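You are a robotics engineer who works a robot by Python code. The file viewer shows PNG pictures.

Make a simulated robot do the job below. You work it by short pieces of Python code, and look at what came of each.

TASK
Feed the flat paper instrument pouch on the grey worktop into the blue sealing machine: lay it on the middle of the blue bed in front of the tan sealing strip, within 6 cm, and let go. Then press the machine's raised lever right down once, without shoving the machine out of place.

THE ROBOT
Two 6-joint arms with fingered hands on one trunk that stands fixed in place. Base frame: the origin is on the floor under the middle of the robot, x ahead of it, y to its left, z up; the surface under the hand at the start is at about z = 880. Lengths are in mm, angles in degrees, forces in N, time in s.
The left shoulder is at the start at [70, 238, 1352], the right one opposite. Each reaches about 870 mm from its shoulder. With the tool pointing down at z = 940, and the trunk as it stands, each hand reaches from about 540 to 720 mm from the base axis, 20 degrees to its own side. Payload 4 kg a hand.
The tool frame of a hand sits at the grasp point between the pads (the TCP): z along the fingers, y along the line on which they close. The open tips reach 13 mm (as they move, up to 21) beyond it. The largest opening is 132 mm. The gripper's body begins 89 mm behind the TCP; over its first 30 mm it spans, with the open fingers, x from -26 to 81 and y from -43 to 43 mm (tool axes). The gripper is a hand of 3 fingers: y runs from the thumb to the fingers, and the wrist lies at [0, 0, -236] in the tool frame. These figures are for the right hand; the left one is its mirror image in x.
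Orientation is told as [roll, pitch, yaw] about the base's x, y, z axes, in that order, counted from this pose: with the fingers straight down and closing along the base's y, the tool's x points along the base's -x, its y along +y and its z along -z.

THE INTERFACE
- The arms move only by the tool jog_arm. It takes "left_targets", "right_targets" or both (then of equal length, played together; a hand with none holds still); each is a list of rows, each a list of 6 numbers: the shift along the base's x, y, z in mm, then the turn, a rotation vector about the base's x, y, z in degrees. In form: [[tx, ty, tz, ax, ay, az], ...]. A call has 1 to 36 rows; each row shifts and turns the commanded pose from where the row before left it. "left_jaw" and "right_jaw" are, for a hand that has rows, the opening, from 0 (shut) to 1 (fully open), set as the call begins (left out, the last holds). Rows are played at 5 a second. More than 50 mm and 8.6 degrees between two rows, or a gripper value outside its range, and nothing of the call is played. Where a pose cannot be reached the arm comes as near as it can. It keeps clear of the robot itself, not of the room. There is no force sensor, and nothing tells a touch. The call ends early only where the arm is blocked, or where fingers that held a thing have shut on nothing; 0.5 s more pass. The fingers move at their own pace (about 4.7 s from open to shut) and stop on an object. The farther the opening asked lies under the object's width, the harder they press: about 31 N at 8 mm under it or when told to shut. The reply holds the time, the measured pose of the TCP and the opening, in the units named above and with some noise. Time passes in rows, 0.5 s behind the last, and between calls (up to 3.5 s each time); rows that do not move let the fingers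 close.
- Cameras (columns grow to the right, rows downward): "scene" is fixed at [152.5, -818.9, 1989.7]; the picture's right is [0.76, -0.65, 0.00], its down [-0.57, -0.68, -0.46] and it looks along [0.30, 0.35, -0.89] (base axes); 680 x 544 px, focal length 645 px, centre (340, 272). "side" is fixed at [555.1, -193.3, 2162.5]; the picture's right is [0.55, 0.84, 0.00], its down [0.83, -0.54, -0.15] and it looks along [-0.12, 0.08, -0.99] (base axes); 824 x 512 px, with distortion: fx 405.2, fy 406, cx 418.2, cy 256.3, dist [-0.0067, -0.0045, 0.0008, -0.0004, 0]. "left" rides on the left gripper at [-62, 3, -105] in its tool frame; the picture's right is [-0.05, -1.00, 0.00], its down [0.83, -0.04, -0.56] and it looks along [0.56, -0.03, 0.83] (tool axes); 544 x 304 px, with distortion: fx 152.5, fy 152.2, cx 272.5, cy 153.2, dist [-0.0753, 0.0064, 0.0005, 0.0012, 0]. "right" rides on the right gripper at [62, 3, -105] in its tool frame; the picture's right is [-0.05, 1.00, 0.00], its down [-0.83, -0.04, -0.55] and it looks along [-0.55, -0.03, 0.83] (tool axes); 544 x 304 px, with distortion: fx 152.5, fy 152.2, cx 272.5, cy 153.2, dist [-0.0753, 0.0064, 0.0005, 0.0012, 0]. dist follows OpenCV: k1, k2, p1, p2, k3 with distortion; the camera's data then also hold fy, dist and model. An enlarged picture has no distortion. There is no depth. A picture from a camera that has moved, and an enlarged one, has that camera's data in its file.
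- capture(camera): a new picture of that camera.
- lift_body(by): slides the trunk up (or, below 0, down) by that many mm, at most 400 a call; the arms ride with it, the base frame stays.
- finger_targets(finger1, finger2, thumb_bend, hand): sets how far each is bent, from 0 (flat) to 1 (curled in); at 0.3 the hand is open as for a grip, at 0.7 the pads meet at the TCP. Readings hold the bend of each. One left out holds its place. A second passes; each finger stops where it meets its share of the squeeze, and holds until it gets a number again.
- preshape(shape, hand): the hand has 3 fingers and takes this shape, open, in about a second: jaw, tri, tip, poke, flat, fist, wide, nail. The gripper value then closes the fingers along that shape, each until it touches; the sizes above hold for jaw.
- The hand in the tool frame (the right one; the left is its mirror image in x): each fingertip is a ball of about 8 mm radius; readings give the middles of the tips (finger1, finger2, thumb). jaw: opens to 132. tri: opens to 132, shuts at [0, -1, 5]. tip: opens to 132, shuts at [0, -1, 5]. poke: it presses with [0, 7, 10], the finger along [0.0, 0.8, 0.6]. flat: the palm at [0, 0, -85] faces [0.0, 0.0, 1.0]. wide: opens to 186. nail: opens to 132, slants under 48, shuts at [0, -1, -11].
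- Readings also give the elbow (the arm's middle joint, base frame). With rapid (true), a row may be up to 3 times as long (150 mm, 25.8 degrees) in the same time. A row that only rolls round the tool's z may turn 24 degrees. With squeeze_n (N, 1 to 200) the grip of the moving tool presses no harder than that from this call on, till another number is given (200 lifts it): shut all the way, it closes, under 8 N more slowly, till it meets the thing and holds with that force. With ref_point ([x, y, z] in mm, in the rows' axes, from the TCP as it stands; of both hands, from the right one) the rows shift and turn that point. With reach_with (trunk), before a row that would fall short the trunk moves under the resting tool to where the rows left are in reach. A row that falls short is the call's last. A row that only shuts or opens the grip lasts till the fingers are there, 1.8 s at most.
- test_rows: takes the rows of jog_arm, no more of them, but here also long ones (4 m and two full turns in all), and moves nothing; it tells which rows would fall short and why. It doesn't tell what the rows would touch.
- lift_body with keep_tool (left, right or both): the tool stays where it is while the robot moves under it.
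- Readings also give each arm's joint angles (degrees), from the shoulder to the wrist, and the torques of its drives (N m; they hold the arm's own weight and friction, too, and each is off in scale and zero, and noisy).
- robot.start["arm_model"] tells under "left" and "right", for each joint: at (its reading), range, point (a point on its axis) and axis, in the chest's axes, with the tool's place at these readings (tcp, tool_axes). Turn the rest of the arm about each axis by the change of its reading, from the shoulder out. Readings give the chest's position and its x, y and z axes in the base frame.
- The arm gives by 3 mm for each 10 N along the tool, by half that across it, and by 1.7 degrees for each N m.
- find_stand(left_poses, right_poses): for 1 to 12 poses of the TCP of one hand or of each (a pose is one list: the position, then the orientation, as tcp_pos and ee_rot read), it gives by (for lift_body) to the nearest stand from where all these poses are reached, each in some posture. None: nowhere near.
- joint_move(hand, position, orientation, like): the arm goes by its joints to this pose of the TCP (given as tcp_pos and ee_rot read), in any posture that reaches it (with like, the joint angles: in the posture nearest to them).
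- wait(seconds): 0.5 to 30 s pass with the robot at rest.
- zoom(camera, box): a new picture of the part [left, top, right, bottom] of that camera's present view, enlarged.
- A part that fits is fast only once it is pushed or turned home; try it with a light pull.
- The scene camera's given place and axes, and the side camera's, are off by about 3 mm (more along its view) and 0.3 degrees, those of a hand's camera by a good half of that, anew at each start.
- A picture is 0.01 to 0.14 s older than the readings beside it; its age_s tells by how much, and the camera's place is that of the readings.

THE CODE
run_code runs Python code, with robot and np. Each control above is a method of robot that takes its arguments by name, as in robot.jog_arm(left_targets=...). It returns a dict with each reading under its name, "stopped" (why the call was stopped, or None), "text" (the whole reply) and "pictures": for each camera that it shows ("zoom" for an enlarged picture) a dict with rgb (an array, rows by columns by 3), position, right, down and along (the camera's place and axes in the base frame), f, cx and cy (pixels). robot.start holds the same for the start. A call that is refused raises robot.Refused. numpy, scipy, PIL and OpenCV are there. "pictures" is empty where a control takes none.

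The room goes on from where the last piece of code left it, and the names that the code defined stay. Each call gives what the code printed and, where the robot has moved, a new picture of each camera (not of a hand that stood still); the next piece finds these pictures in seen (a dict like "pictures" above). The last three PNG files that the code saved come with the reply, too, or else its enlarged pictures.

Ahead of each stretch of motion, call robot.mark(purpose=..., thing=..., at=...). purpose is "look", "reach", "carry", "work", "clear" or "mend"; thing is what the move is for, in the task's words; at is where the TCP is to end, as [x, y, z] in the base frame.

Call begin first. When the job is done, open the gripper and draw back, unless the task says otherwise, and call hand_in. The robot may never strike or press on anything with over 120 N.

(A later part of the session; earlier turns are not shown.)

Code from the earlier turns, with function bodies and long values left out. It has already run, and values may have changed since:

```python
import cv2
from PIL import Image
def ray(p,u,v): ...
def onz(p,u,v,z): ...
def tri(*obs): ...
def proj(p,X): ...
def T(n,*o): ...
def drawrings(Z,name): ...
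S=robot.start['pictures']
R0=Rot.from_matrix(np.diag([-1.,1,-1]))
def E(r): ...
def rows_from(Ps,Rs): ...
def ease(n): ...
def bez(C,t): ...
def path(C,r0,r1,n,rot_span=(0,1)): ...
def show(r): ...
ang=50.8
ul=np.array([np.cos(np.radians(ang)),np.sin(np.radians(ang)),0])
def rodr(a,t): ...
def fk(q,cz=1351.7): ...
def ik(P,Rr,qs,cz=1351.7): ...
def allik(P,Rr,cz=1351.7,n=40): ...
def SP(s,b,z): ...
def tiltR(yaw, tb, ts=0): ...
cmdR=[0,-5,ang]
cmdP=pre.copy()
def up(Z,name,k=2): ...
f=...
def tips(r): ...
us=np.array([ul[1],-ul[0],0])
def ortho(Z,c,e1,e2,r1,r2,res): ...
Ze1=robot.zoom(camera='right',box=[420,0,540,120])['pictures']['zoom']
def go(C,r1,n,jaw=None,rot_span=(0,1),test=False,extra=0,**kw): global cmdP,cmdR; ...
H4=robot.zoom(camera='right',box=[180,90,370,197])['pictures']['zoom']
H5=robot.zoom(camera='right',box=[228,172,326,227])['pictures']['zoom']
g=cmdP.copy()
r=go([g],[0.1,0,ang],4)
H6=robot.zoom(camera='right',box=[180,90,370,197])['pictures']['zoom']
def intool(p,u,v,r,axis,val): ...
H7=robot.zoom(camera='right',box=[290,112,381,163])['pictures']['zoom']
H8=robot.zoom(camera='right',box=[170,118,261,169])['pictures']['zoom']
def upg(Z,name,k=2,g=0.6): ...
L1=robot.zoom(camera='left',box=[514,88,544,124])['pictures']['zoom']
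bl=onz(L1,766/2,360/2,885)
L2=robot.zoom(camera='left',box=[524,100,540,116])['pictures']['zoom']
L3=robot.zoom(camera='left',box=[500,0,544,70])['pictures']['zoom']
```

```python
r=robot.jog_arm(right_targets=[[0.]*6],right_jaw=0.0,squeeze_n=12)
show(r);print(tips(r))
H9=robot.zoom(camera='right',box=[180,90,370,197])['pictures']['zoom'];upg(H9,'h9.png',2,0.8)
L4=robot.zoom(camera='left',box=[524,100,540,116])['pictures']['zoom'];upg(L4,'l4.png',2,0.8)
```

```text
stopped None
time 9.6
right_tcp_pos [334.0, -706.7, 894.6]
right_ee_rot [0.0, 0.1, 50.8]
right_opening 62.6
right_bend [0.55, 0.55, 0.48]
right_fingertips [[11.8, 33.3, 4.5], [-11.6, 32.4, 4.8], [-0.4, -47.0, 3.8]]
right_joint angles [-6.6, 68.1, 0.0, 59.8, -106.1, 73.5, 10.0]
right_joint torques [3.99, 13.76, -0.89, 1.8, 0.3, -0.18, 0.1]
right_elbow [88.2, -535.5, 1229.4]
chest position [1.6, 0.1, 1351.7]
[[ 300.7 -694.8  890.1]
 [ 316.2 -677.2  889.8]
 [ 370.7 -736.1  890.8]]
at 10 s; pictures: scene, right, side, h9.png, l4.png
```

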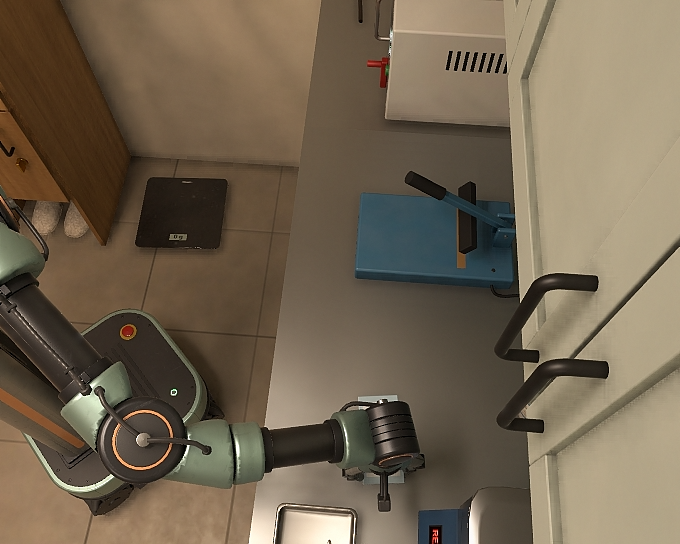

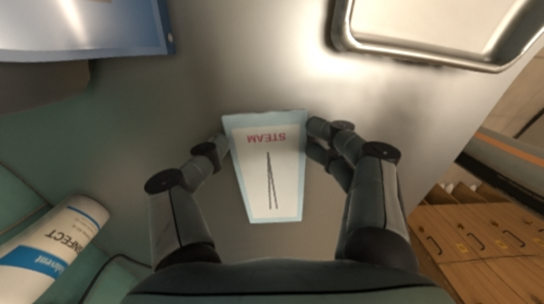

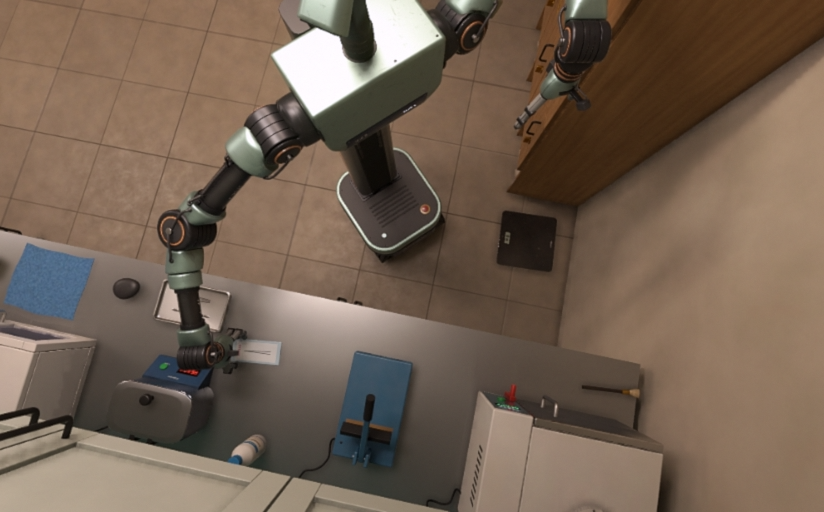

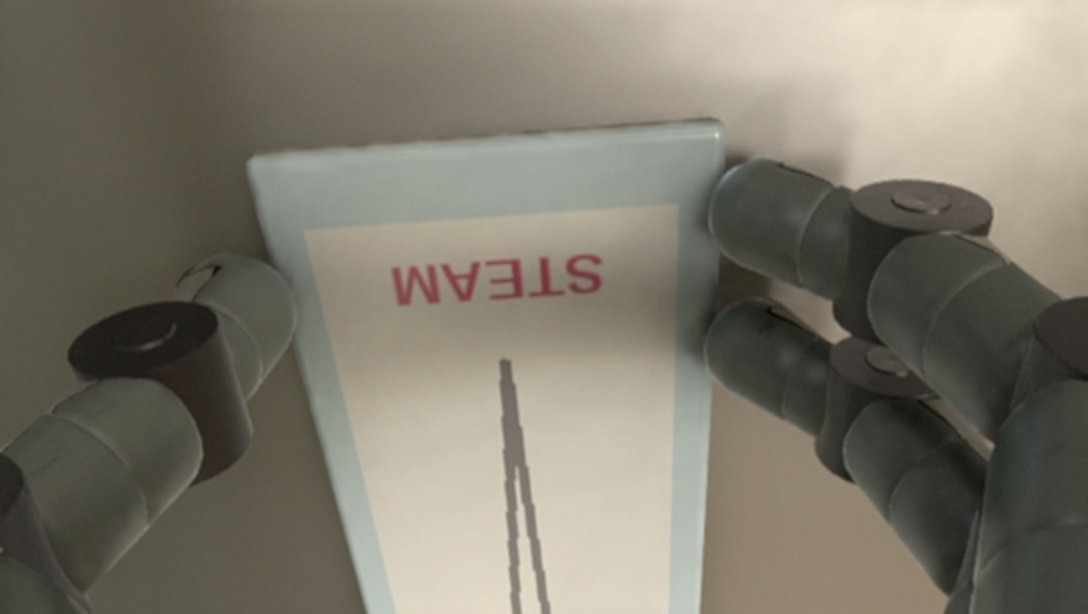

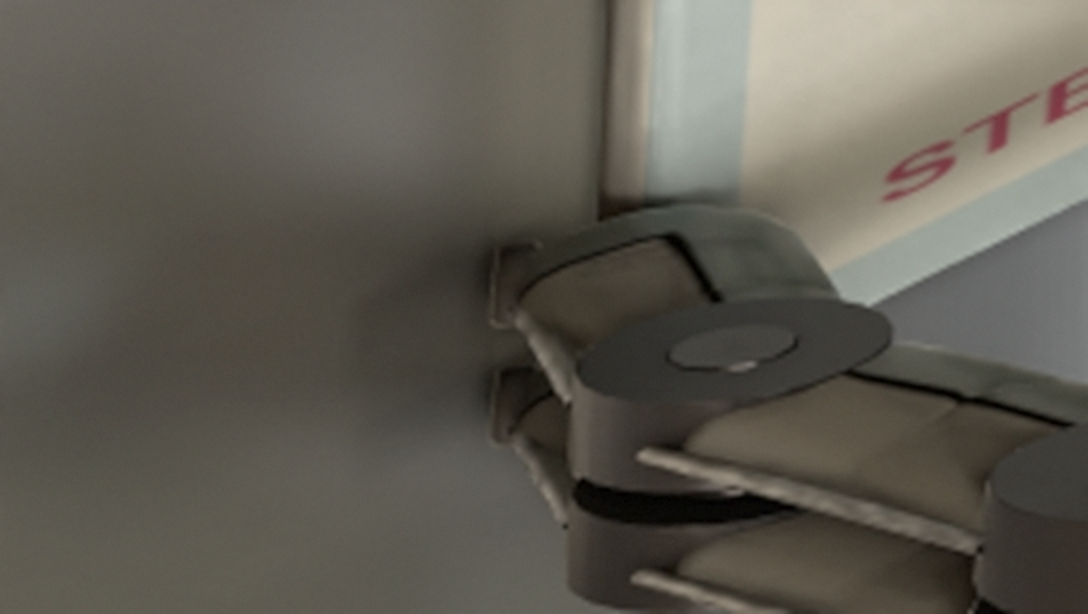

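```python
robot.mark(purpose='carry',thing='paper instrument pouch',at=[float(x) for x in SP(98,-60,934)])
r=go([cmdP+[0,0,16]],cmdR,5)
if r: print(r['text'])
H10=robot.zoom(camera='right',box=[180,90,370,230])['pictures']['zoom'];upg(H10,'h10.png',2,0.8)
L5=robot.zoom(camera='left',box=[520,70,544,116])['pictures']['zoom'];upg(L5,'l5.png',2,0.8)
```

```text
cmd [ 333.8 -707.6  908. ] [0.1, 0, 50.8]
stopped stopped in row 5 (right hand): the held thing left the tool; the commanded pose is now the measured one
time 10.7
right_tcp_pos [333.6, -707.2, 906.1]
right_ee_rot [0.0, 0.1, 50.8]
right_opening 40.5
right_bend [0.62, 0.62, 0.55]
right_fingertips [[11.7, 21.5, 4.4], [-11.8, 22.2, 3.9], [-0.9, -32.2, 2.2]]
right_joint angles [-9.9, 71.2, 0.0, 62.0, -102.3, 72.5, 11.5]
right_joint torques [5.68, 15.18, -0.97, 1.45, 0.27, -0.03, 0.02]
right_elbow [81.0, -538.1, 1244.0]
chest position [1.8, -0.5, 1351.7]
time: 10.7
left_tcp_pos: [314.3, 325.4, 1265.4]
left_ee_rot: [0.2, 0.1, 0.1]
left_opening: 131.9
left_shape: jaw
left_bend: [0.3, 0.3, 0.3]
left_fingertips: [[-12.2, 74.2, 4.5], [11.3, 74.2, 4.7], [0.1, -75.2, 4.7]]
left_joint angles: [15.6, 132.0, 0.0, 134.9, -47.9, 74.7, -57.0]
left_joint torques: [3.82, 10.46, -0.71, -4.32, -0.12, -0.09, 0.05]
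left_elbow: [40.8, 477.3, 1566.1]
right_tcp_pos: [333.6, -707.2, 906.1]
right_ee_rot: [0.0, 0.1, 50.8]
right_opening: 40.5
right_shape: jaw
right_bend: [0.62, 0.62, 0.55]
right_fingertips: [[11.7, 21.5, 4.4], [-11.8, 22.2, 3.9], [-0.9, -32.2, 2.2]]
right_joint angles: [-9.9, 71.2, 0.0, 62.0, -102.3, 72.5, 11.5]
right_joint torques: [5.68, 15.18, -0.97, 1.45, 0.27, -0.03, 0.02]
right_elbow: [81.0, -538.1, 1244.0]
right joints allow a turn about the tool's z of: [160.0, -180.0]
trunk travel left (down, up): [-797.0, 143.0]
chest position: [1.8, -0.5, 1351.7]
chest axes: [[1.0, 0.0, -0.0011], [0.0, 1.0, 0.0006], [0.0011, -0.0006, 1.0]]
stopped in row 5 (right hand): the held thing left the tool; the commanded pose is now the measured one
at 11 s; pictures: scene, right, side, h10.png, l5.png
```

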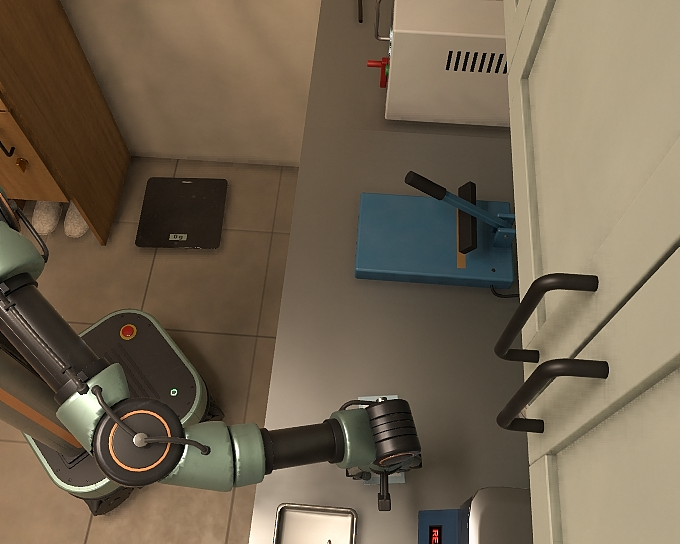

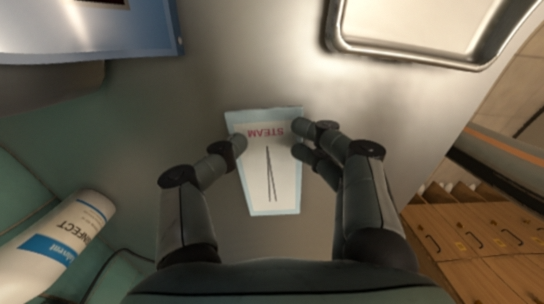

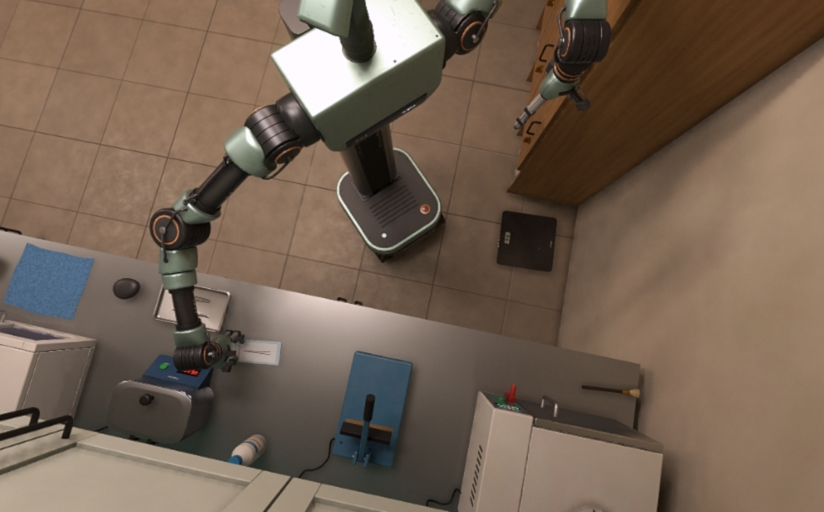

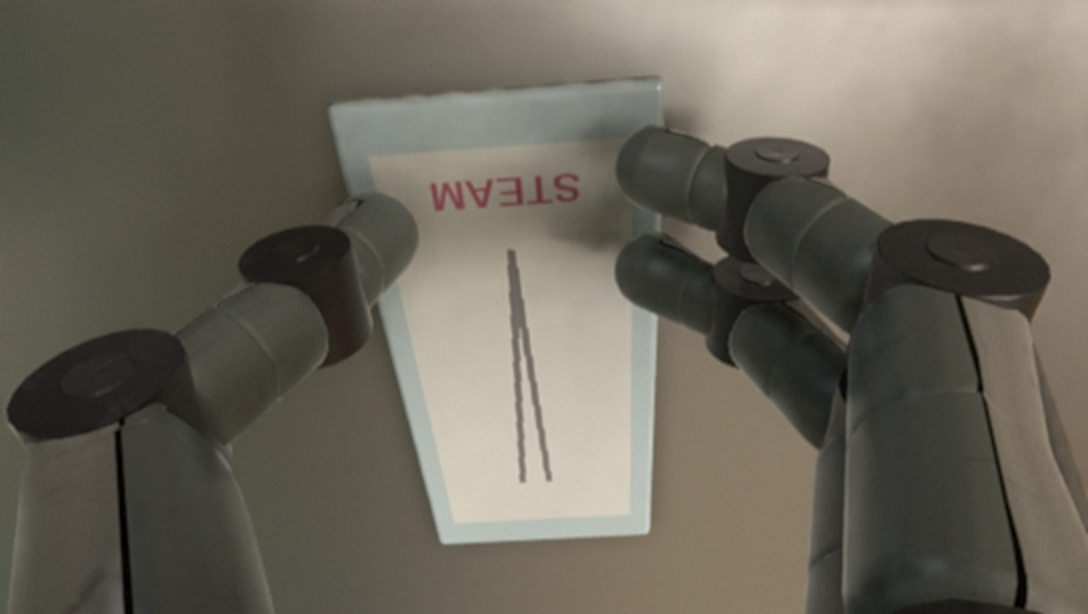

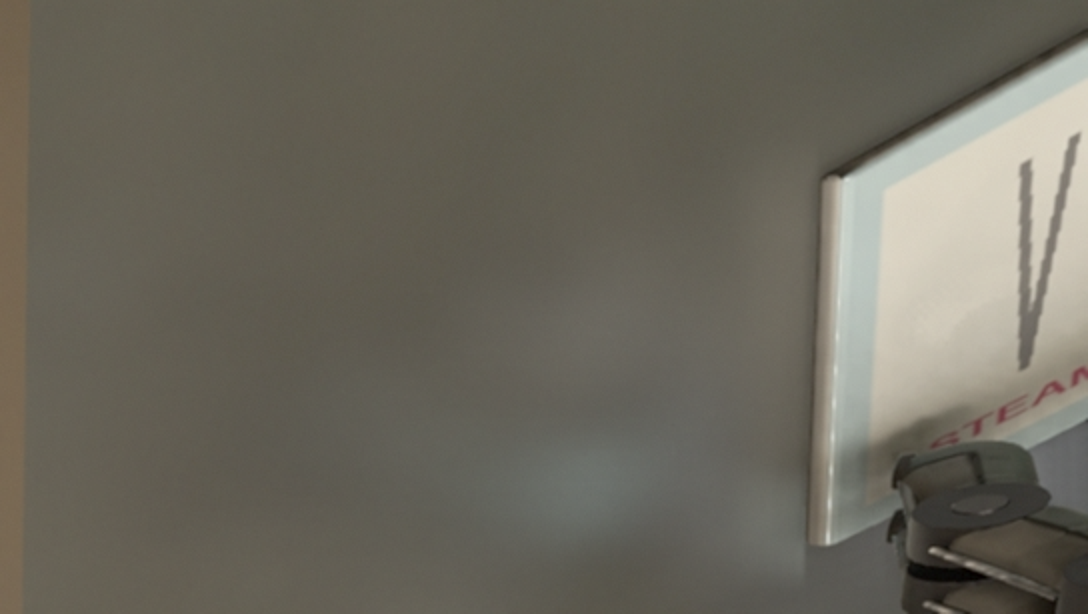

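```python
cmdP=np.array(r['right_tcp_pos']);cmdR=list(r['right_ee_rot'])
robot.mark(purpose='mend',thing='paper instrument pouch',at=[338.,-710.,885.])
r=go([cmdP+4*us+[0,0,7]],[0,0,52.0],2,jaw=0.6)
r=robot.preshape(shape='nail',hand='right');show(r);print(r['right_shape'])
H11=robot.zoom(camera='right',box=[140,90,420,240])['pictures']['zoom'];upg(H11,'h11.png',2,0.8)
```

```text
cmd [ 336.7 -709.7  913.1] [0, 0, 52.0]
stopped None
time 11.9
right_tcp_pos [335.6, -709.4, 913.3]
right_ee_rot [0.2, 0.1, 51.9]
right_opening 77.6
right_bend [0.46, 0.46, 0.47]
right_fingertips [[12.5, 46.6, 6.5], [-11.8, 47.1, 5.0], [-0.1, -48.4, 3.5]]
right_joint angles [-8.8, 71.4, 0.0, 61.6, -102.4, 73.6, 10.2]
right_joint torques [5.05, 15.85, -0.89, 1.7, 0.26, -0.09, 0.08]
right_elbow [85.0, -542.9, 1246.6]
chest position [1.8, -1.3, 1351.2]
stopped None
time 12.8
right_tcp_pos [335.4, -709.2, 913.1]
right_ee_rot [0.2, 0.1, 51.9]
right_opening 129.1
right_bend [0.3, 0.3, 0.32]
right_fingertips [[12.3, 74.3, 6.6], [-11.5, 74.2, 4.4], [-0.8, -72.9, 4.6]]
right_joint angles [-8.8, 71.4, 0.0, 61.6, -102.4, 73.6, 10.2]
right_joint torques [5.49, 15.71, -0.96, 1.49, 0.18, 0.02, 0.04]
right_elbow [85.0, -542.9, 1246.6]
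chest position [1.7, -1.3, 1351.2]
nail
at 13 s; pictures: scene, right, side, h11.png
```

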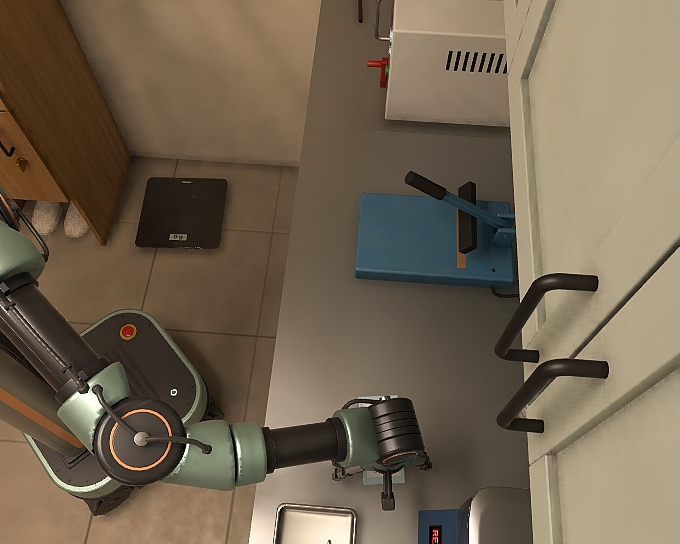

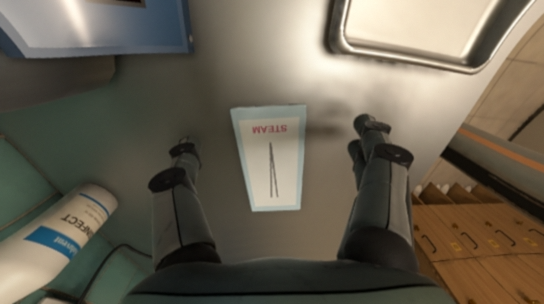

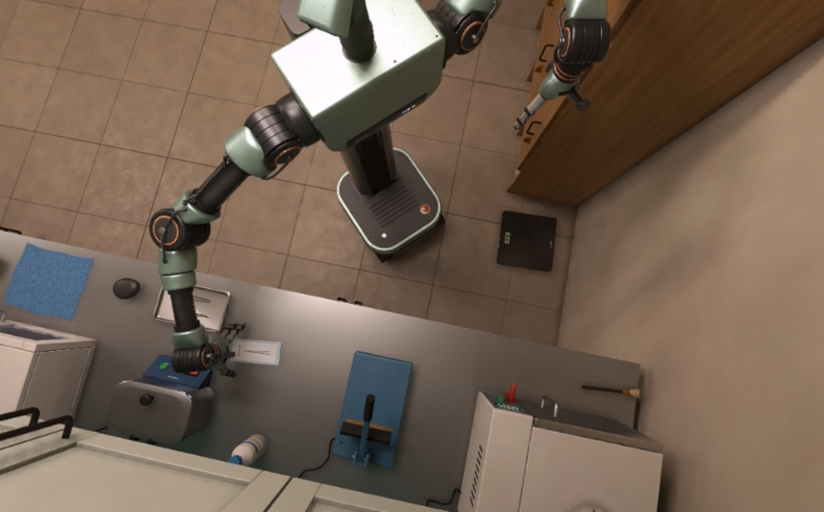

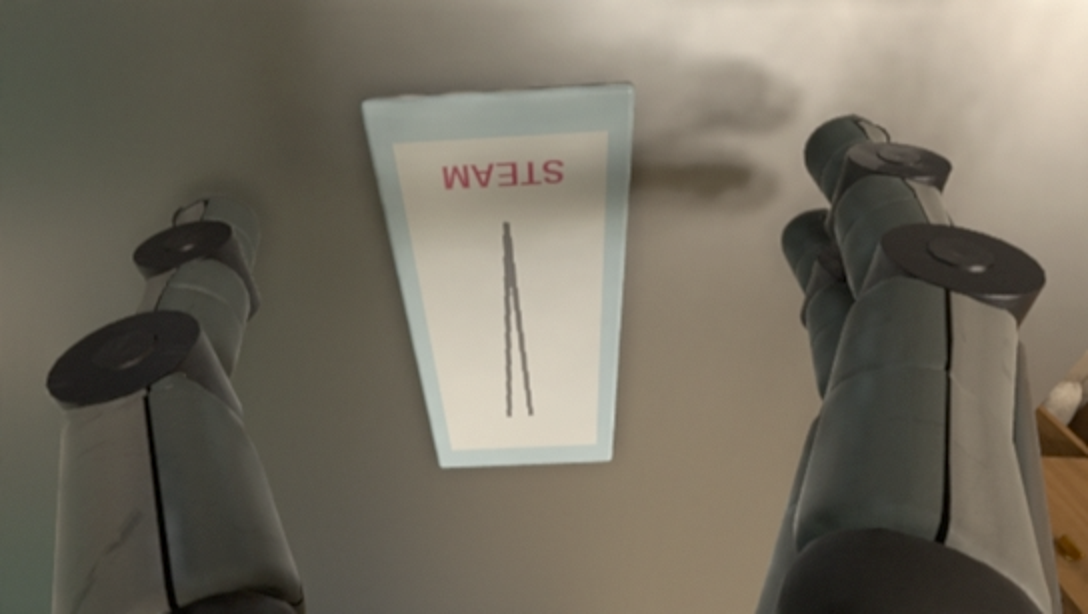

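```python
r=robot.jog_arm(right_targets=[[0.]*6],right_jaw=0.58);show(r);print(tips(r))
H12=robot.zoom(camera='right',box=[140,90,420,240])['pictures']['zoom'];upg(H12,'h12.png',2,0.7)
Zv=robot.zoom(camera='side',box=[195,320,295,382])['pictures']['zoom'];up(Zv,'zv.png',1)
L6=robot.zoom(camera='left',box=[528,92,544,120])['pictures']['zoom'];upg(L6,'l6.png',2,0.8)
```

```text
stopped None
time 14.7
right_tcp_pos [335.4, -709.3, 913.1]
right_ee_rot [0.2, 0.1, 51.9]
right_opening 77.4
right_bend [0.47, 0.47, 0.46]
right_fingertips [[11.3, 46.3, 4.9], [-12.5, 46.2, 4.9], [0.2, -48.1, 4.3]]
right_joint angles [-8.8, 71.4, 0.0, 61.6, -102.4, 73.6, 10.2]
right_joint torques [5.47, 15.43, -0.87, 1.5, 0.21, -0.01, 0.05]
right_elbow [85.0, -542.9, 1246.6]
chest position [1.7, -1.3, 1351.2]
[[ 292.  -689.6  908.4]
 [ 306.7 -671.   908.3]
 [ 373.1 -739.1  908.6]]
at 15 s; pictures: scene, right, side, h12.png, zv.png, l6.png
```

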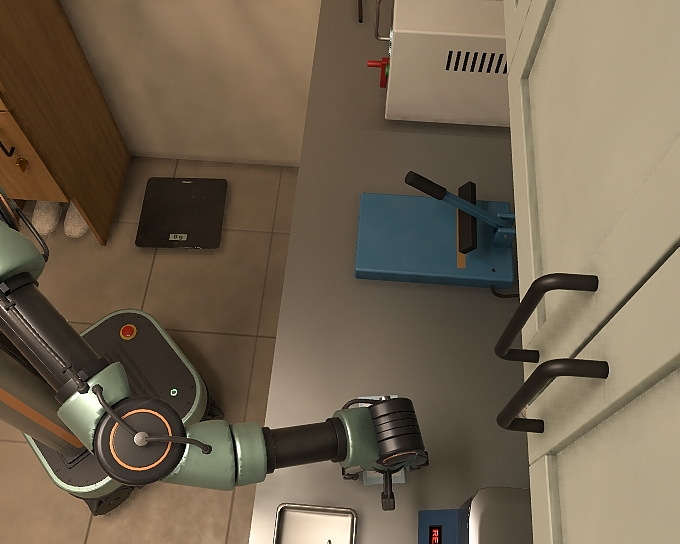

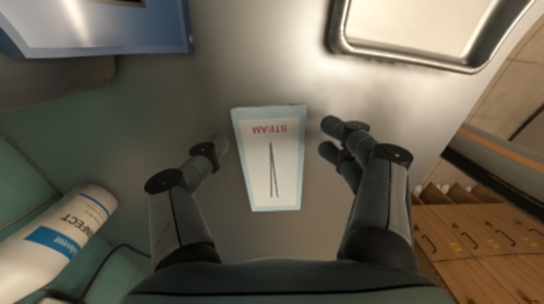

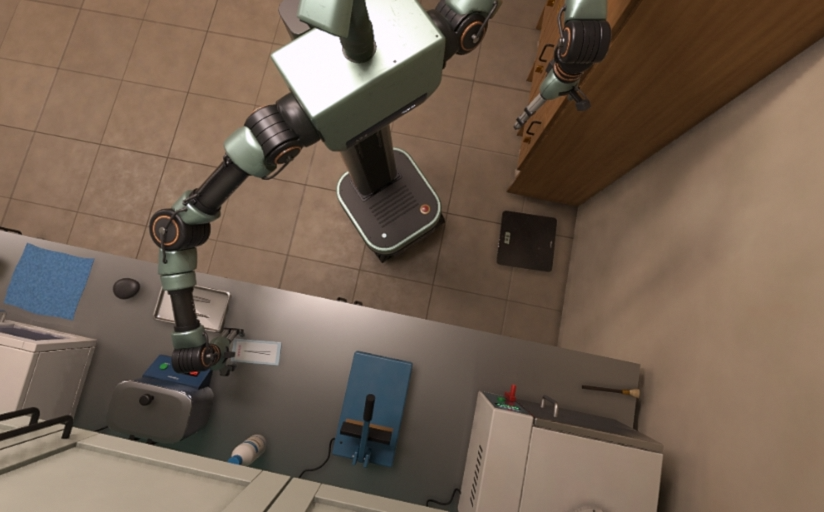

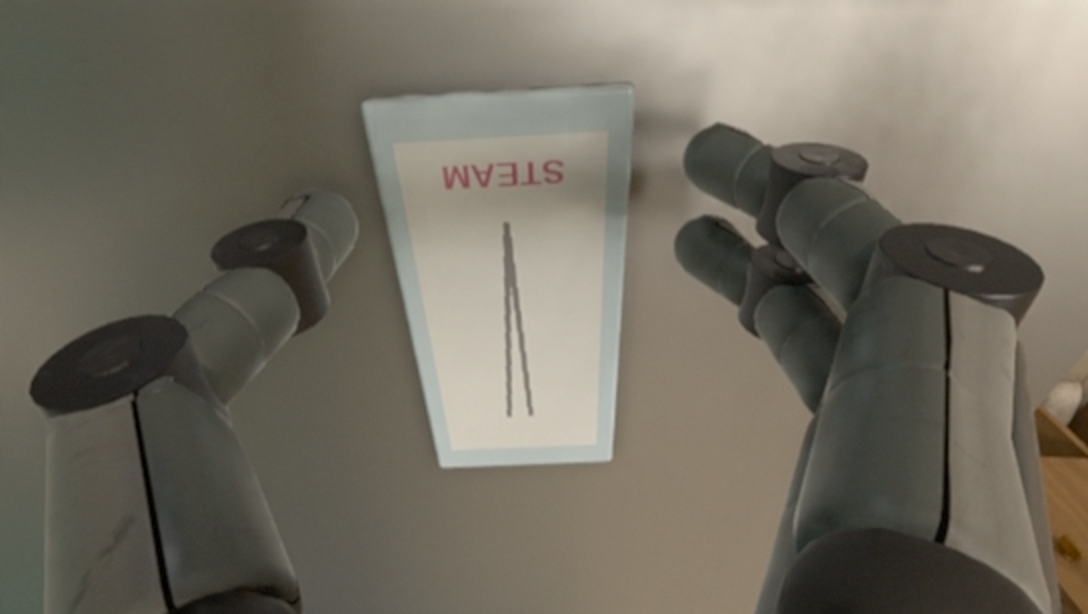

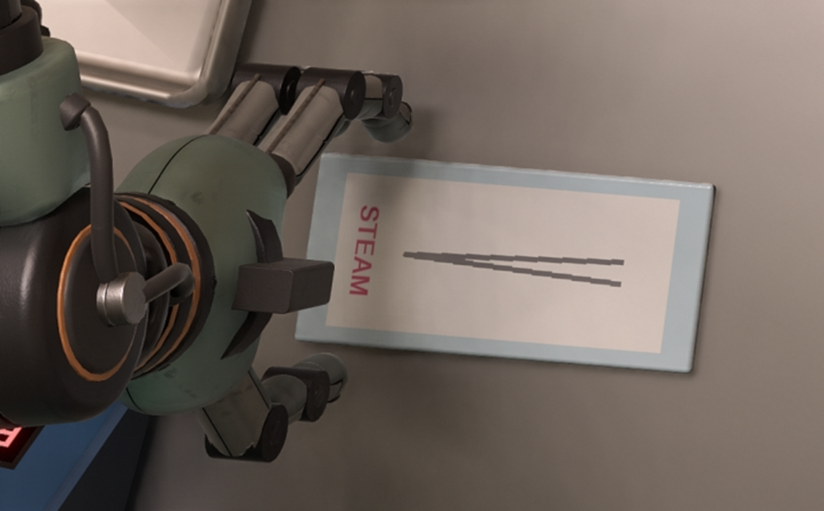

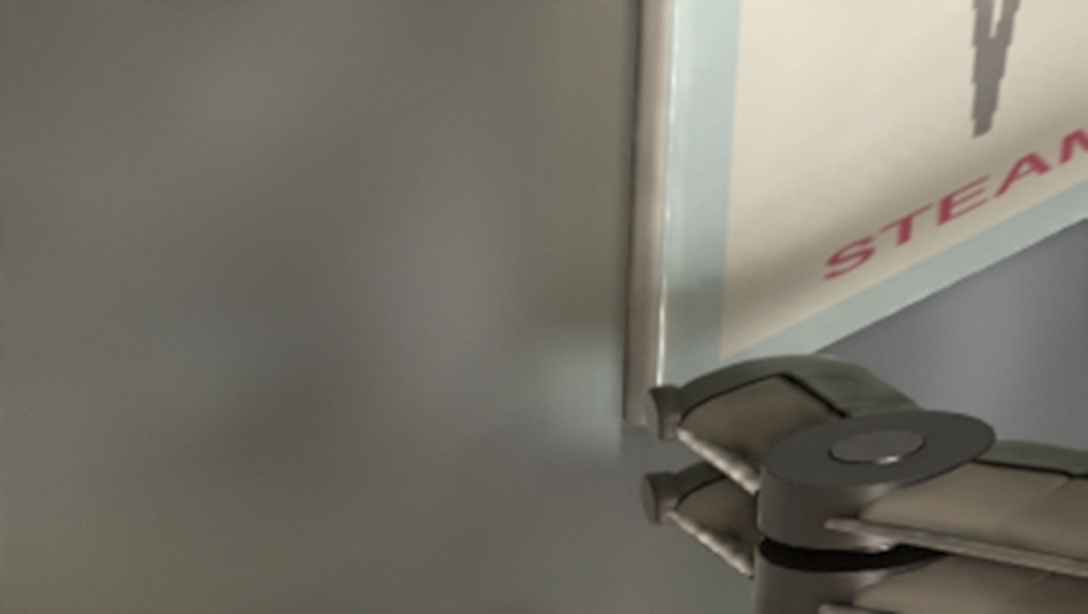

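```python
def paper(Z,z,guess,a0,name=None):
    # fit the printed paper rectangle (126.5 x 56.4) in an ortho view
    e1=np.array([np.cos(np.radians(a0)),np.sin(np.radians(a0)),0]);e2=np.array([e1[1],-e1[0],0])
    c=np.array([guess[0],guess[1],z],float)
    im,a,b=ortho(Z,c,e1,e2,(-110,110),(-70,70),0.25)
    if name:
        o=im.copy()
        for x in range(-100,101,20): cv2.line(o,(int((x+110)*4),0),(int((x+110)*4),10),(255,255,0),1);cv2.putText(o,str(x),(int((x+110)*4)-10,24),0,0.4,(255,255,0))
        for y in range(-60,61,20): cv2.line(o,(0,int((y+70)*4)),(10,int((y+70)*4)),(255,255,0),1);cv2.putText(o,str(y),(12,int((y+70)*4)+4),0,0.4,(255,255,0))
        cv2.rectangle(o,(int(35*4),int(35*4)),(int(185*4),int(105*4)),(255,0,0),1)
        Image.fromarray(o).save(name)
c=[onz(H12,597/2,444/2,884.5),onz(H12,451/2,450/2,884.5),onz(H12,609/2,131/2,884.5),onz(H12,393/2,143/2,884.5)]
d=c[0]+c[1]-c[2]-c[3];pc=np.mean(c,0);ang=float(np.degrees(np.arctan2(d[1],d[0])));print(f(c),pc,ang)
ca=np.array([1,-1,0])/2**.5;cb=np.array([1,1,0])/2**.5
dt=lambda P:np.array([P@ca,P@cb])
for uv in [(857,0),(738,152),(476,484)]: print('edge hand',dt(onz(Ze1,uv[0]/2,uv[1]/2,880)))
for uv in [(278,505),(356,511)]: print('tray',dt(onz(S['scene'],*uv,895)))
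Zw=robot.zoom(camera='scene',box=[220,260,440,440])['pictures']['zoom']
Zx=robot.zoom(camera='right',box=[380,20,544,200])['pictures']['zoom']
Zy=robot.zoom(camera='side',box=[240,260,380,350])['pictures']['zoom']
tgt=560*ca-56*cb
paper(Zw,880,tgt,-45,'e_scene.png');paper(Zx,880,tgt,-45,'e_hand.png');paper(Zy,880,tgt,-45,'e_side.png')
```

```text
[ 56.4  55.9 124.7 124.9] [ 367.3 -671.6  884.5] 52.12700087796579
edge hand [ 534.9 -355.3]
edge hand [ 534.5 -336.2]
edge hand [ 533.8 -274.5]
tray [ 575.3 -332.1]
tray [ 701.2 -330.9]
at 15 s; pictures: e_scene.png, e_hand.png, e_side.png
```

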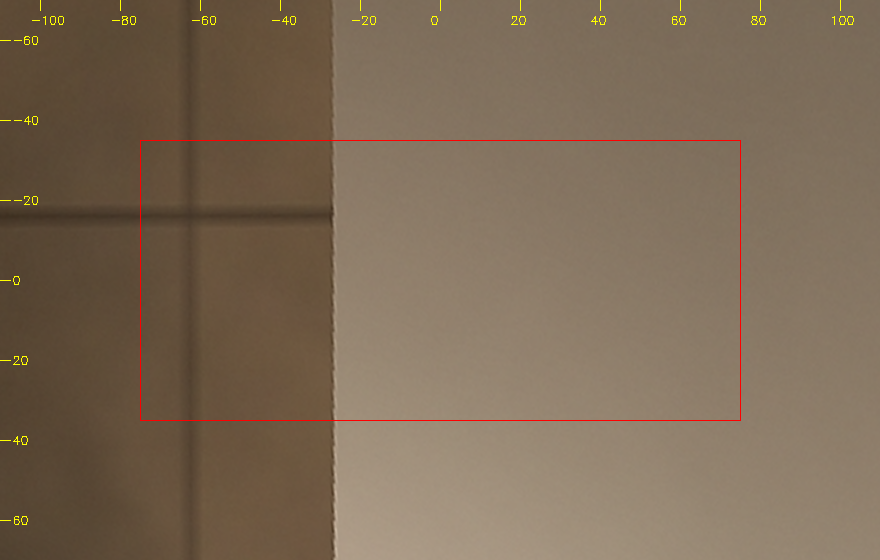

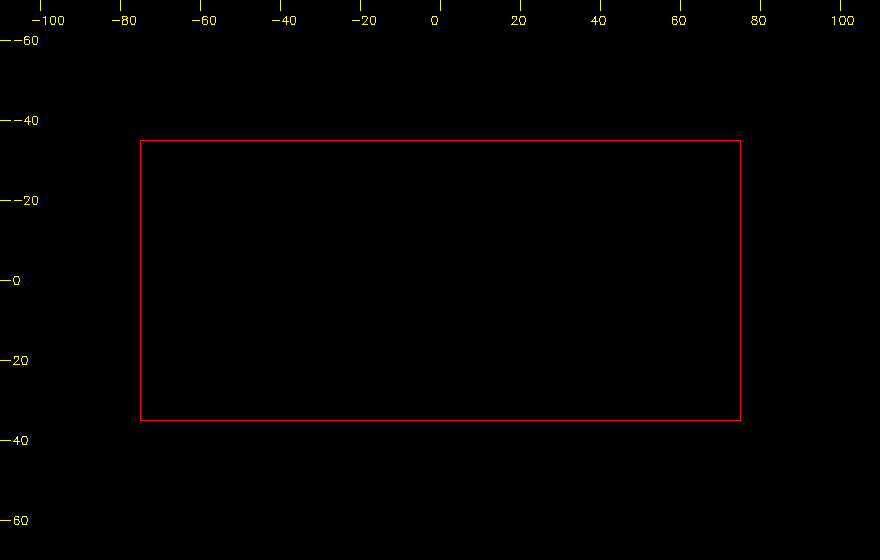

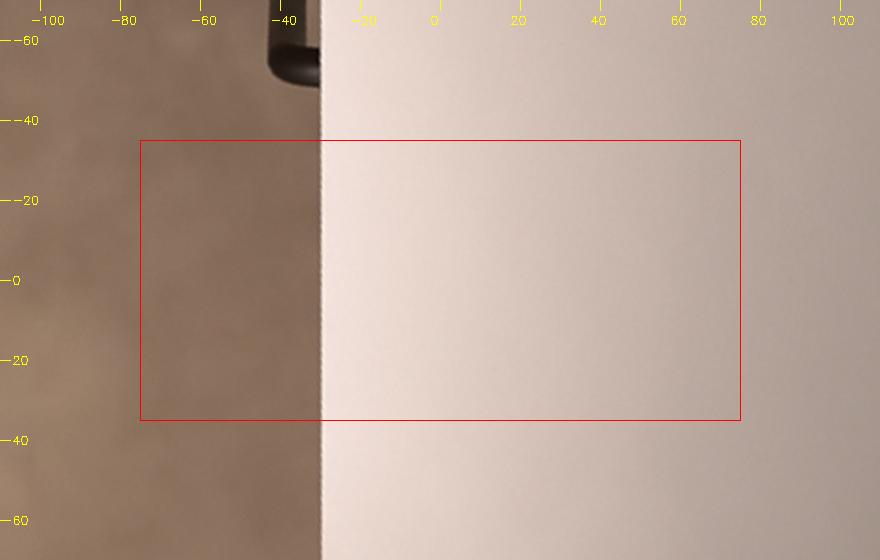

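```python
pc=np.array([367.8,-671.0,884.3]);ang=52.1
ul=np.array([np.cos(np.radians(ang)),np.sin(np.radians(ang)),0]);us=np.array([ul[1],-ul[0],0])
def arc(P0,a0,a1,dfin,n):
    u0=np.array([np.cos(np.radians(a0)),np.sin(np.radians(a0)),0]);u1=np.array([np.cos(np.radians(a1)),np.sin(np.radians(a1)),0])
    R=(P0@ca-dfin)/((u1-u0)@ca);C=P0+R*u0
    A=a0+(a1-a0)*ease(n)
    return np.array([C-R*np.array([np.cos(np.radians(a)),np.sin(np.radians(a)),0]) for a in A]),A,R
P0=pc.copy();P0[2]=892.5
Pa,A,R=arc(P0,ang,-45,559,20);print(R)
q=np.array(r['right_joint angles'])
for P,a in list(zip(Pa,A))[::2]:
    q,e=ik(P,E([0,0,a]),q);print(P,round(a),q,round(e,1),fk(q)[2][3])
G=Pa[-1]-55*ca;G[2]=887
for name,P,Rr in [('pinch',G,E([0,0,-45])),('lift',G+[0,0,30],E([0,0,-45])),('mid',SP(-110,-130,950),tiltR(-45,4)),('front',SP(-60,-20,965),tiltR(-45,7)),('front2',SP(-20,-10,960),tiltR(-45,7)),('side',SP(0,-80,965),tiltR(-45,5)),
   ('place0',SP(28,0,939),tiltR(-44.6,0)),('place5',SP(28,-8,939),tiltR(-44.6,5)),('place6',SP(28,-8,939),tiltR(-44.6,6)),('place7',SP(28,-8,939),tiltR(-44.6,7)),
   ('up',SP(10,-30,1050),tiltR(-44.6,12)),('up2',SP(30,-20,1140),tiltR(-44.6,14)),('top',SP(105,0,1120),tiltR(-44.6,12)),('mid',SP(72,0,1060),tiltR(-44.6,10)),('down',SP(62,0,985),tiltR(-44.6,8))]:
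    q,e=ik(P,Rr,q);w=fk(q)[2][5];print(name,P,Rr.as_euler('xyz',degrees=True),q,round(e,1),'wrist',w,round((w[0]-w[1])*.707),'elbow',fk(q)[2][3])
W=[cmdP,P0]+list(Pa[2::2])+[G,G+[0,0,30],SP(0,-80,965),SP(28,-8,939)]
WR=[E(cmdR),E([0,0,ang])]+[E([0,0,a]) for a in A[2::2]]+[E([0,0,-45])]*2+[tiltR(-45,5),tiltR(-44.6,6)]
print(robot.test_rows(right_targets=rows_from(W,WR))['text'])
```

```text
156.23201636030677
[ 367.8 -671.   892.5] 52 [  -0.7   63.1    0.    63.9 -114.2   77.9   14.2] 0.0 [  98.6 -523.3 1206.9]
[ 362.1 -666.3  892.5] 49 [  -4.2   64.8    0.    66.5 -111.8   76.4   18.8] 0.0 [  90.3 -527.5 1214.1]
[ 347.7 -652.3  892.5] 42 [ -14.    70.1    0.    73.  -105.1   71.    31.1] 0.0 [  73.1 -538.8 1239.1]
[ 330.  -628.5  892.5] 31 [-31.2  81.7   0.   81.8 -93.3  58.1  49.3] 0.0 [  71.9 -554.6 1297.2]
[ 315.1 -595.8  892.5] 18 [-41.6  90.    0.   88.2 -88.1  50.3  69.4] 9.6 [  92.7 -558.  1332.6]
[ 307.8 -557.4  892.5] 4 [-41.9  90.    0.   95.5 -94.4  51.3  93.5] 15.4 [  92.6 -558.  1332.5]
[ 310.3 -518.4  892.5] -11 [ -42.    90.     0.   103.1 -101.1   51.8  118. ] 12.0 [  92.6 -558.  1332.5]
[ 321.1 -484.1  892.5] -24 [ -41.7   90.     0.   109.  -106.1   51.4  138.7] 1.5 [  92.7 -558.  1332.6]
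[ 335.6 -458.3  892.5] -35 [-54.8 111.6   0.  110.6 -99.3  33.  161.8] 0.0 [ 184.  -535.4 1396.2]
[ 348.2 -442.6  892.5] -42 [-58.6 120.4   0.  110.6 -96.6  27.  174.2] 0.0 [ 224.1 -514.  1411.6]
[ 353.3 -437.2  892.5] -45 [-59.6 123.2   0.  110.4 -95.4  25.2 178.1] 0.0 [ 236.9 -505.5 1415.6]
pinch [ 314.4 -398.4  887. ] [  0.   0. -45.] [ -61.   122.3    0.   119.7 -116.6   27.4  200.4] 0.0 wrist [ 314.4 -398.3 1123.4] 504 elbow [ 234.7 -508.2 1409.7]
lift [ 314.4 -398.4  917. ] [  0.   0. -45.] [ -50.   110.1    0.   123.5 -111.5   40.5  187.9] 0.0 wrist [ 314.4 -398.3 1153.4] 504 elbow [ 173.7 -538.5 1400.3]
mid [ 428.4 -362.3  950. ] [  4.   0. -45.] [-55.3 144.2   0.  111.4 -66.2  17.1 169.3] 0.0 wrist [ 416.8 -374.1 1185.8] 559 elbow [ 300.8 -424.9 1476.3]
front [ 541.2 -319.1  965. ] [  7.   0. -45.] [-62.2 162.6   0.   91.5  -5.1  22.  123.9] 0.0 wrist [ 521.  -339.6 1199.6] 608 elbow [ 354.6 -333.  1469.2]
front2 [ 576.7 -340.1  960. ] [  7.   0. -45.] [-67.1 162.3   0.   80.   -1.3  28.8 119.6] 0.0 wrist [ 556.5 -360.6 1194.6] 648 elbow [ 363.  -334.8 1444.3]
side [ 541.8 -404.   965. ] [  5.   0. -45.] [-63.6 152.    0.   83.4 -15.   29.5 122.4] 0.0 wrist [ 527.4 -418.6 1200.5] 669 elbow [ 337.  -387.7 1451.9]
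place0 [ 617.9 -366.7  939. ] [  0.    0.  -44.6] [-79.5 165.7   0.   55.9  -3.7  44.4 123.1] 0.0 wrist [ 618.  -366.7 1175.4] 696 elbow [ 381.1 -316.7 1379.9]
place5 [ 612.3 -372.4  939. ] [  5.    0.  -44.6] [-76.9 162.4   0.   61.8   0.8  38.5 116.8] 0.0 wrist [ 597.9 -387.  1174.5] 696 elbow [ 374.7 -334.  1393.1]
place6 [ 612.3 -372.4  939. ] [  6.    0.  -44.6] [-76.6 162.    0.   62.5   2.   37.7 115.4] 0.0 wrist [ 595.  -390.  1174.1] 696 elbow [ 373.7 -336.6 1394.5]
place7 [ 612.3 -372.4  939. ] [  7.    0.  -44.6] [-76.3 161.5   0.   63.2   3.2  36.8 113.9] 0.0 wrist [ 592.1 -392.9 1173.6] 696 elbow [ 372.6 -339.1 1395.8]
up [ 584.1 -375.4 1050. ] [ 12.    0.  -44.6] [-54.  153.4   0.   83.5  -7.2  35.3 117.7] 0.0 wrist [ 549.6 -410.4 1281.2] 679 elbow [ 319.5 -380.9 1497.1]
up2 [ 605.3 -382.3 1140. ] [ 14.    0.  -44.6] [-45.7 153.1   0.   79.   -7.8  46.5 118.8] 0.0 wrist [ 565.2 -423.  1369.4] 699 elbow [ 295.6 -382.4 1530.8]
top [ 672.8 -420.7 1120. ] [ 12.    0.  -44.6] [-65.5 157.1   0.   46.2   2.   61.9 112.3] 0.0 wrist [ 638.3 -455.7 1351.2] 773 elbow [ 351.3 -362.2 1447.7]
mid [ 649.3 -397.6 1060. ] [ 10.   -0.  -44.6] [-65.6 158.3   0.   58.2   0.4  50.6 114.1] 0.0 wrist [ 620.5 -426.8 1292.8] 740 elbow [ 353.8 -355.8 1448.6]
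down [ 642.1 -390.5  985. ] [  8.   -0.  -44.6] [-75.  160.4   0.   55.1   3.1  45.8 113.3] 0.0 wrist [ 619.1 -414.  1219.1] 730 elbow [ 369.6 -345.  1402. ]
right hand would fall short: row 5, 6, 7, 8, 9 (row 5: the arm can't take that pose from this posture; short by 31.0 mm and 12.0 degrees; another posture of the arm reaches the last pose; with reach_with the robot looks for a place from which the rows are in reach)
right fingertips at the last pose, as now bent (base frame): [[636.0, -331.0, 939.0], [653.0, -348.0, 939.0], [579.0, -406.0, 930.0]]
at 15 s; pictures: scene, side
```

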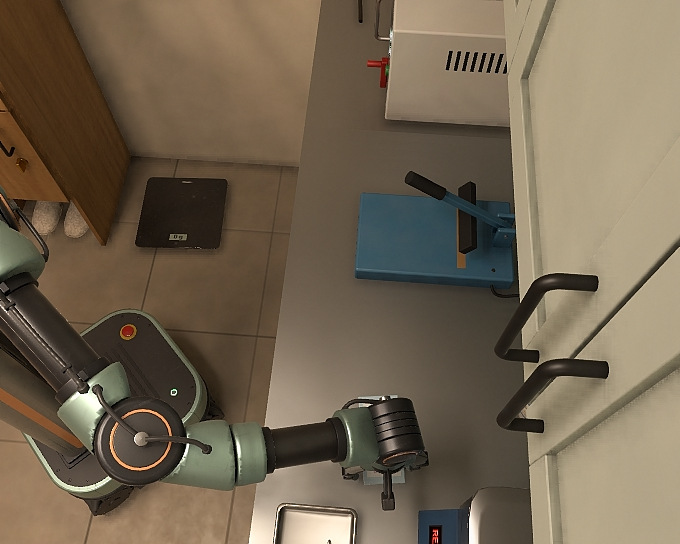

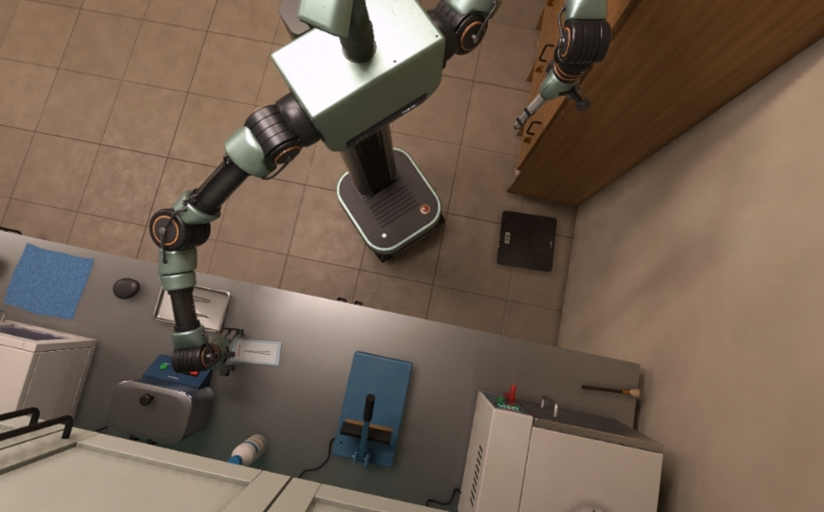

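```python
P1=559*ca+0*cb;P1[2]=892.5
q=np.array(r['right_joint angles'])
for t in np.linspace(0,1,8):
    P=P0+(P1-P0)*t;a=ang+(-45-ang)*t
    q,e=ik(P,E([0,0,a]),q);print(P,round(a),q,round(e,1),fk(q)[2][3])
G=P1-55*ca;G[2]=887
for name,P,Rr in [('pinch',G,E([0,0,-45])),('lift',G+[0,0,30],E([0,0,-45])),('mid',SP(-110,-130,950),tiltR(-45,3)),('side',SP(-20,-50,960),tiltR(-45,6)),
   ('place5',SP(28,-8,939),tiltR(-44.6,5)),('place6',SP(28,-8,939),tiltR(-44.6,6)),('place7',SP(28,-8,939),tiltR(-44.6,7)),
   ('up',SP(10,-30,1050),tiltR(-44.6,12)),('up2',SP(30,-20,1140),tiltR(-44.6,14)),('top',SP(105,0,1120),tiltR(-44.6,12)),('mid',SP(72,0,1060),tiltR(-44.6,10)),('down',SP(62,0,985),tiltR(-44.6,8))]:
    q,e=ik(P,Rr,q);w=fk(q)[2][5];print(name,P,Rr.as_euler('xyz',degrees=True),q,round(e,1),'wrist',w,round((w[0]-w[1])*.707),'elbow',fk(q)[2][3])
W=[cmdP,P0,P1,G,G+[0,0,30],SP(-110,-130,950),SP(-20,-50,960),SP(28,-8,939)]
WR=[E(cmdR),E([0,0,ang])]+[E([0,0,-45])]*3+[tiltR(-45,3),tiltR(-45,6),tiltR(-44.6,6)]
print(robot.test_rows(right_targets=rows_from(W,WR))['text'])
```

```text
[ 367.8 -671.   892.5] 52 [  -0.7   63.1    0.    63.9 -114.2   77.9   14.2] 0.0 [  98.6 -523.3 1206.9]
[ 371.7 -631.6  892.5] 38 [  -6.6   64.5    0.    73.9 -112.9   76.9   36.9] 0.0 [  84.5 -526.8 1211.9]
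[ 375.6 -592.2  892.5] 24 [  -9.7   64.5    0.    82.2 -114.1   77.1   58.4] 0.0 [  76.8 -526.7 1211.2]
[ 379.6 -552.8  892.5] 10 [ -10.6   62.6    0.    89.1 -117.2   79.1   78.7] 0.0 [  72.8 -522.1 1202. ]
[ 383.5 -513.4  892.5] -3 [  -9.9   58.9    0.    95.1 -121.8   82.8   97.8] 0.0 [  71.5 -511.9 1184. ]
[ 387.4 -474.1  892.5] -17 [  -8.3   53.3    0.   100.1 -127.4   87.9  115.3] 0.0 [  72.7 -494.7 1158.7]
[ 391.3 -434.7  892.5] -31 [  -6.2   46.4    0.   104.2 -133.8   93.7  131.4] 0.0 [  76.4 -469.6 1129.3]
[ 395.3 -395.3  892.5] -45 [  -4.1   38.3    0.   107.4 -141.2   99.6  145.8] 0.0 [  82.5 -436.  1099.2]
pinch [ 356.4 -356.4  887. ] [  0.   0. -45.] [ -11.4   35.2    0.   116.6 -144.9  100.5  150.2] 0.0 wrist [ 356.4 -356.4 1123.4] 504 elbow [  48.3 -422.4 1089.7]
lift [ 356.4 -356.4  917. ] [  0.   0. -45.] [ -10.4   39.5    0.   120.4 -140.   103.2  154.3] 0.0 wrist [ 356.4 -356.4 1153.4] 504 elbow [  55.2 -441.4 1103.7]
mid [ 428.4 -362.3  950. ] [  3.   0. -45.] [   4.5   34.6    0.   111.  -140.7  109.1  148.3] 0.0 wrist [ 419.7 -371.1 1186.1] 559 elbow [ 121.1 -419.7 1091.8]
side [ 548.7 -368.6  960. ] [  6.   0. -45.] [  26.6   23.2    0.    85.  -153.   107.9  134.5] 0.0 wrist [ 531.3 -386.2 1195.1] 649 elbow [ 229.2 -363.7 1102.4]
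place5 [ 612.3 -372.4  939. ] [  5.    0.  -44.6] [  39.4   17.6    0.    61.8 -162.1   99.3  127. ] 0.0 wrist [ 597.9 -387.  1174.5] 696 elbow [ 287.9 -334.2 1135.6]
place6 [ 612.3 -372.4  939. ] [  6.    0.  -44.6] [  38.9   18.     0.    62.5 -160.8   98.9  127.1] 0.0 wrist [ 595.  -390.  1174.1] 696 elbow [ 285.2 -336.8 1134.1]
place7 [ 612.3 -372.4  939. ] [  7.    0.  -44.6] [  38.3   18.5    0.    63.2 -159.5   98.5  127.2] 0.0 wrist [ 592.1 -392.9 1173.6] 696 elbow [ 282.5 -339.3 1132.7]
up [ 584.1 -375.4 1050. ] [ 12.    0.  -44.6] [  36.9   26.6    0.    83.5 -145.5  112.8  135.7] 0.0 wrist [ 549.6 -410.4 1281.2] 679 elbow [ 266.7 -381.1 1141.5]
up2 [ 605.3 -382.3 1140. ] [ 14.    0.  -44.6] [  49.5   26.9    0.    79.  -144.9  120.2  135.5] 0.0 wrist [ 565.2 -423.  1369.4] 699 elbow [ 307.3 -382.6 1189.8]
top [ 672.8 -420.7 1120. ] [ 12.    0.  -44.6] [  65.1   22.9    0.    46.2 -158.7  106.9  121.4] 0.0 wrist [ 638.3 -455.7 1351.2] 773 elbow [ 350.9 -362.4 1255.8]
mid [ 649.3 -397.6 1060. ] [ 10.   -0.  -44.6] [  53.1   21.7    0.    58.2 -157.2  107.1  125.4] 0.0 wrist [ 620.5 -426.8 1292.8] 740 elbow [ 326.6 -356.  1197.7]
down [ 642.1 -390.5  985. ] [  8.   -0.  -44.6] [  47.5   19.6    0.    55.1 -159.7   99.5  124.6] 0.0 wrist [ 619.1 -414.  1219.1] 730 elbow [ 313.5 -345.2 1170.9]
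every row is in reach
right fingertips at the last pose, as now bent (base frame): [[636.0, -331.0, 939.0], [653.0, -348.0, 939.0], [579.0, -406.0, 930.0]]
at 15 s; pictures: scene, side
```

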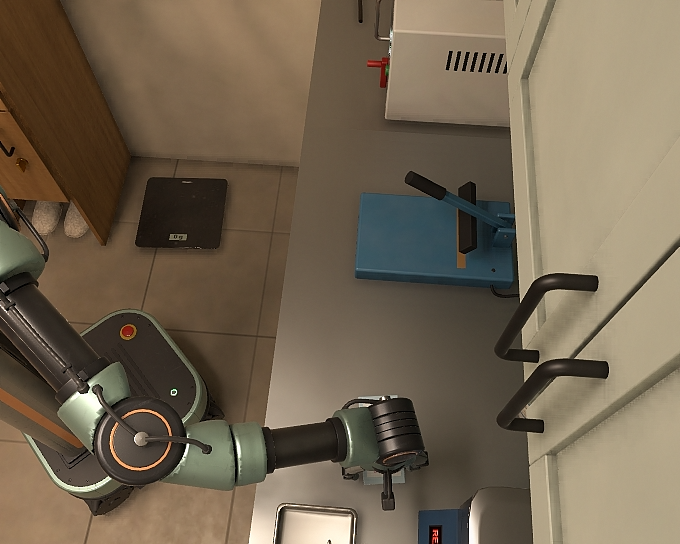

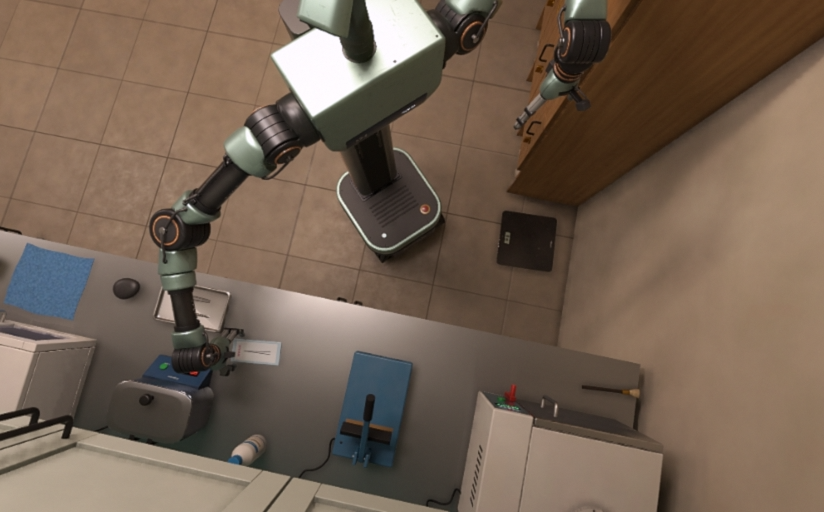

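```python
g=pc.copy();g[2]=895.2
robot.mark(purpose='reach',thing='paper instrument pouch',at=[float(x) for x in g])
robot.preshape(shape='jaw',hand='right')
r=go([g+[0,0,14]-10*ul,g],[0,0,ang],9,jaw=0.58)
r=robot.jog_arm(right_targets=[[0.]*6],right_jaw=60.5/132,squeeze_n=8);show(r);print(tips(r))
H13=robot.zoom(camera='right',box=[170,50,380,200])['pictures']['zoom'];upg(H13,'h13.png',2,0.8)
paper(H13,884.3,pc,ang,'p.png')
```

```text
cmd [ 367.8 -671.   895.2] [0, 0, 52.1]
stopped None
time 17.8
right_tcp_pos [368.1, -671.6, 894.3]
right_ee_rot [0.2, 0.1, 51.9]
right_opening 77.4
right_bend [0.47, 0.47, 0.47]
right_fingertips [[11.8, 46.8, 5.6], [-12.0, 46.5, 4.3], [0.0, -48.1, 4.4]]
right_joint angles [-1.7, 64.0, 0.0, 64.9, -113.2, 77.9, 15.3]
right_joint torques [6.64, 14.28, -0.97, 2.47, 0.23, -0.03, 0.01]
right_elbow [96.5, -526.8, 1211.8]
chest position [1.9, -1.1, 1351.2]
stopped None
time 19.1
right_tcp_pos [366.9, -671.9, 896.3]
right_ee_rot [0.1, 0.2, 51.9]
right_opening 58.9
right_bend [0.53, 0.53, 0.52]
right_fingertips [[12.2, 37.1, 4.7], [-11.4, 37.5, 5.5], [-0.9, -39.1, 4.3]]
right_joint angles [-1.7, 64.2, 0.0, 65.0, -113.1, 77.8, 15.3]
right_joint torques [5.22, 13.53, -0.9, 2.54, 0.29, 0.02, 0.07]
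right_elbow [95.2, -526.9, 1212.3]
chest position [1.4, -0.0, 1351.9]
[[ 330.2 -658.6  891.7]
 [ 344.4 -639.8  890.8]
 [ 398.2 -695.3  891.9]]
at 19 s; pictures: scene, right, side, h13.png, p.png
```

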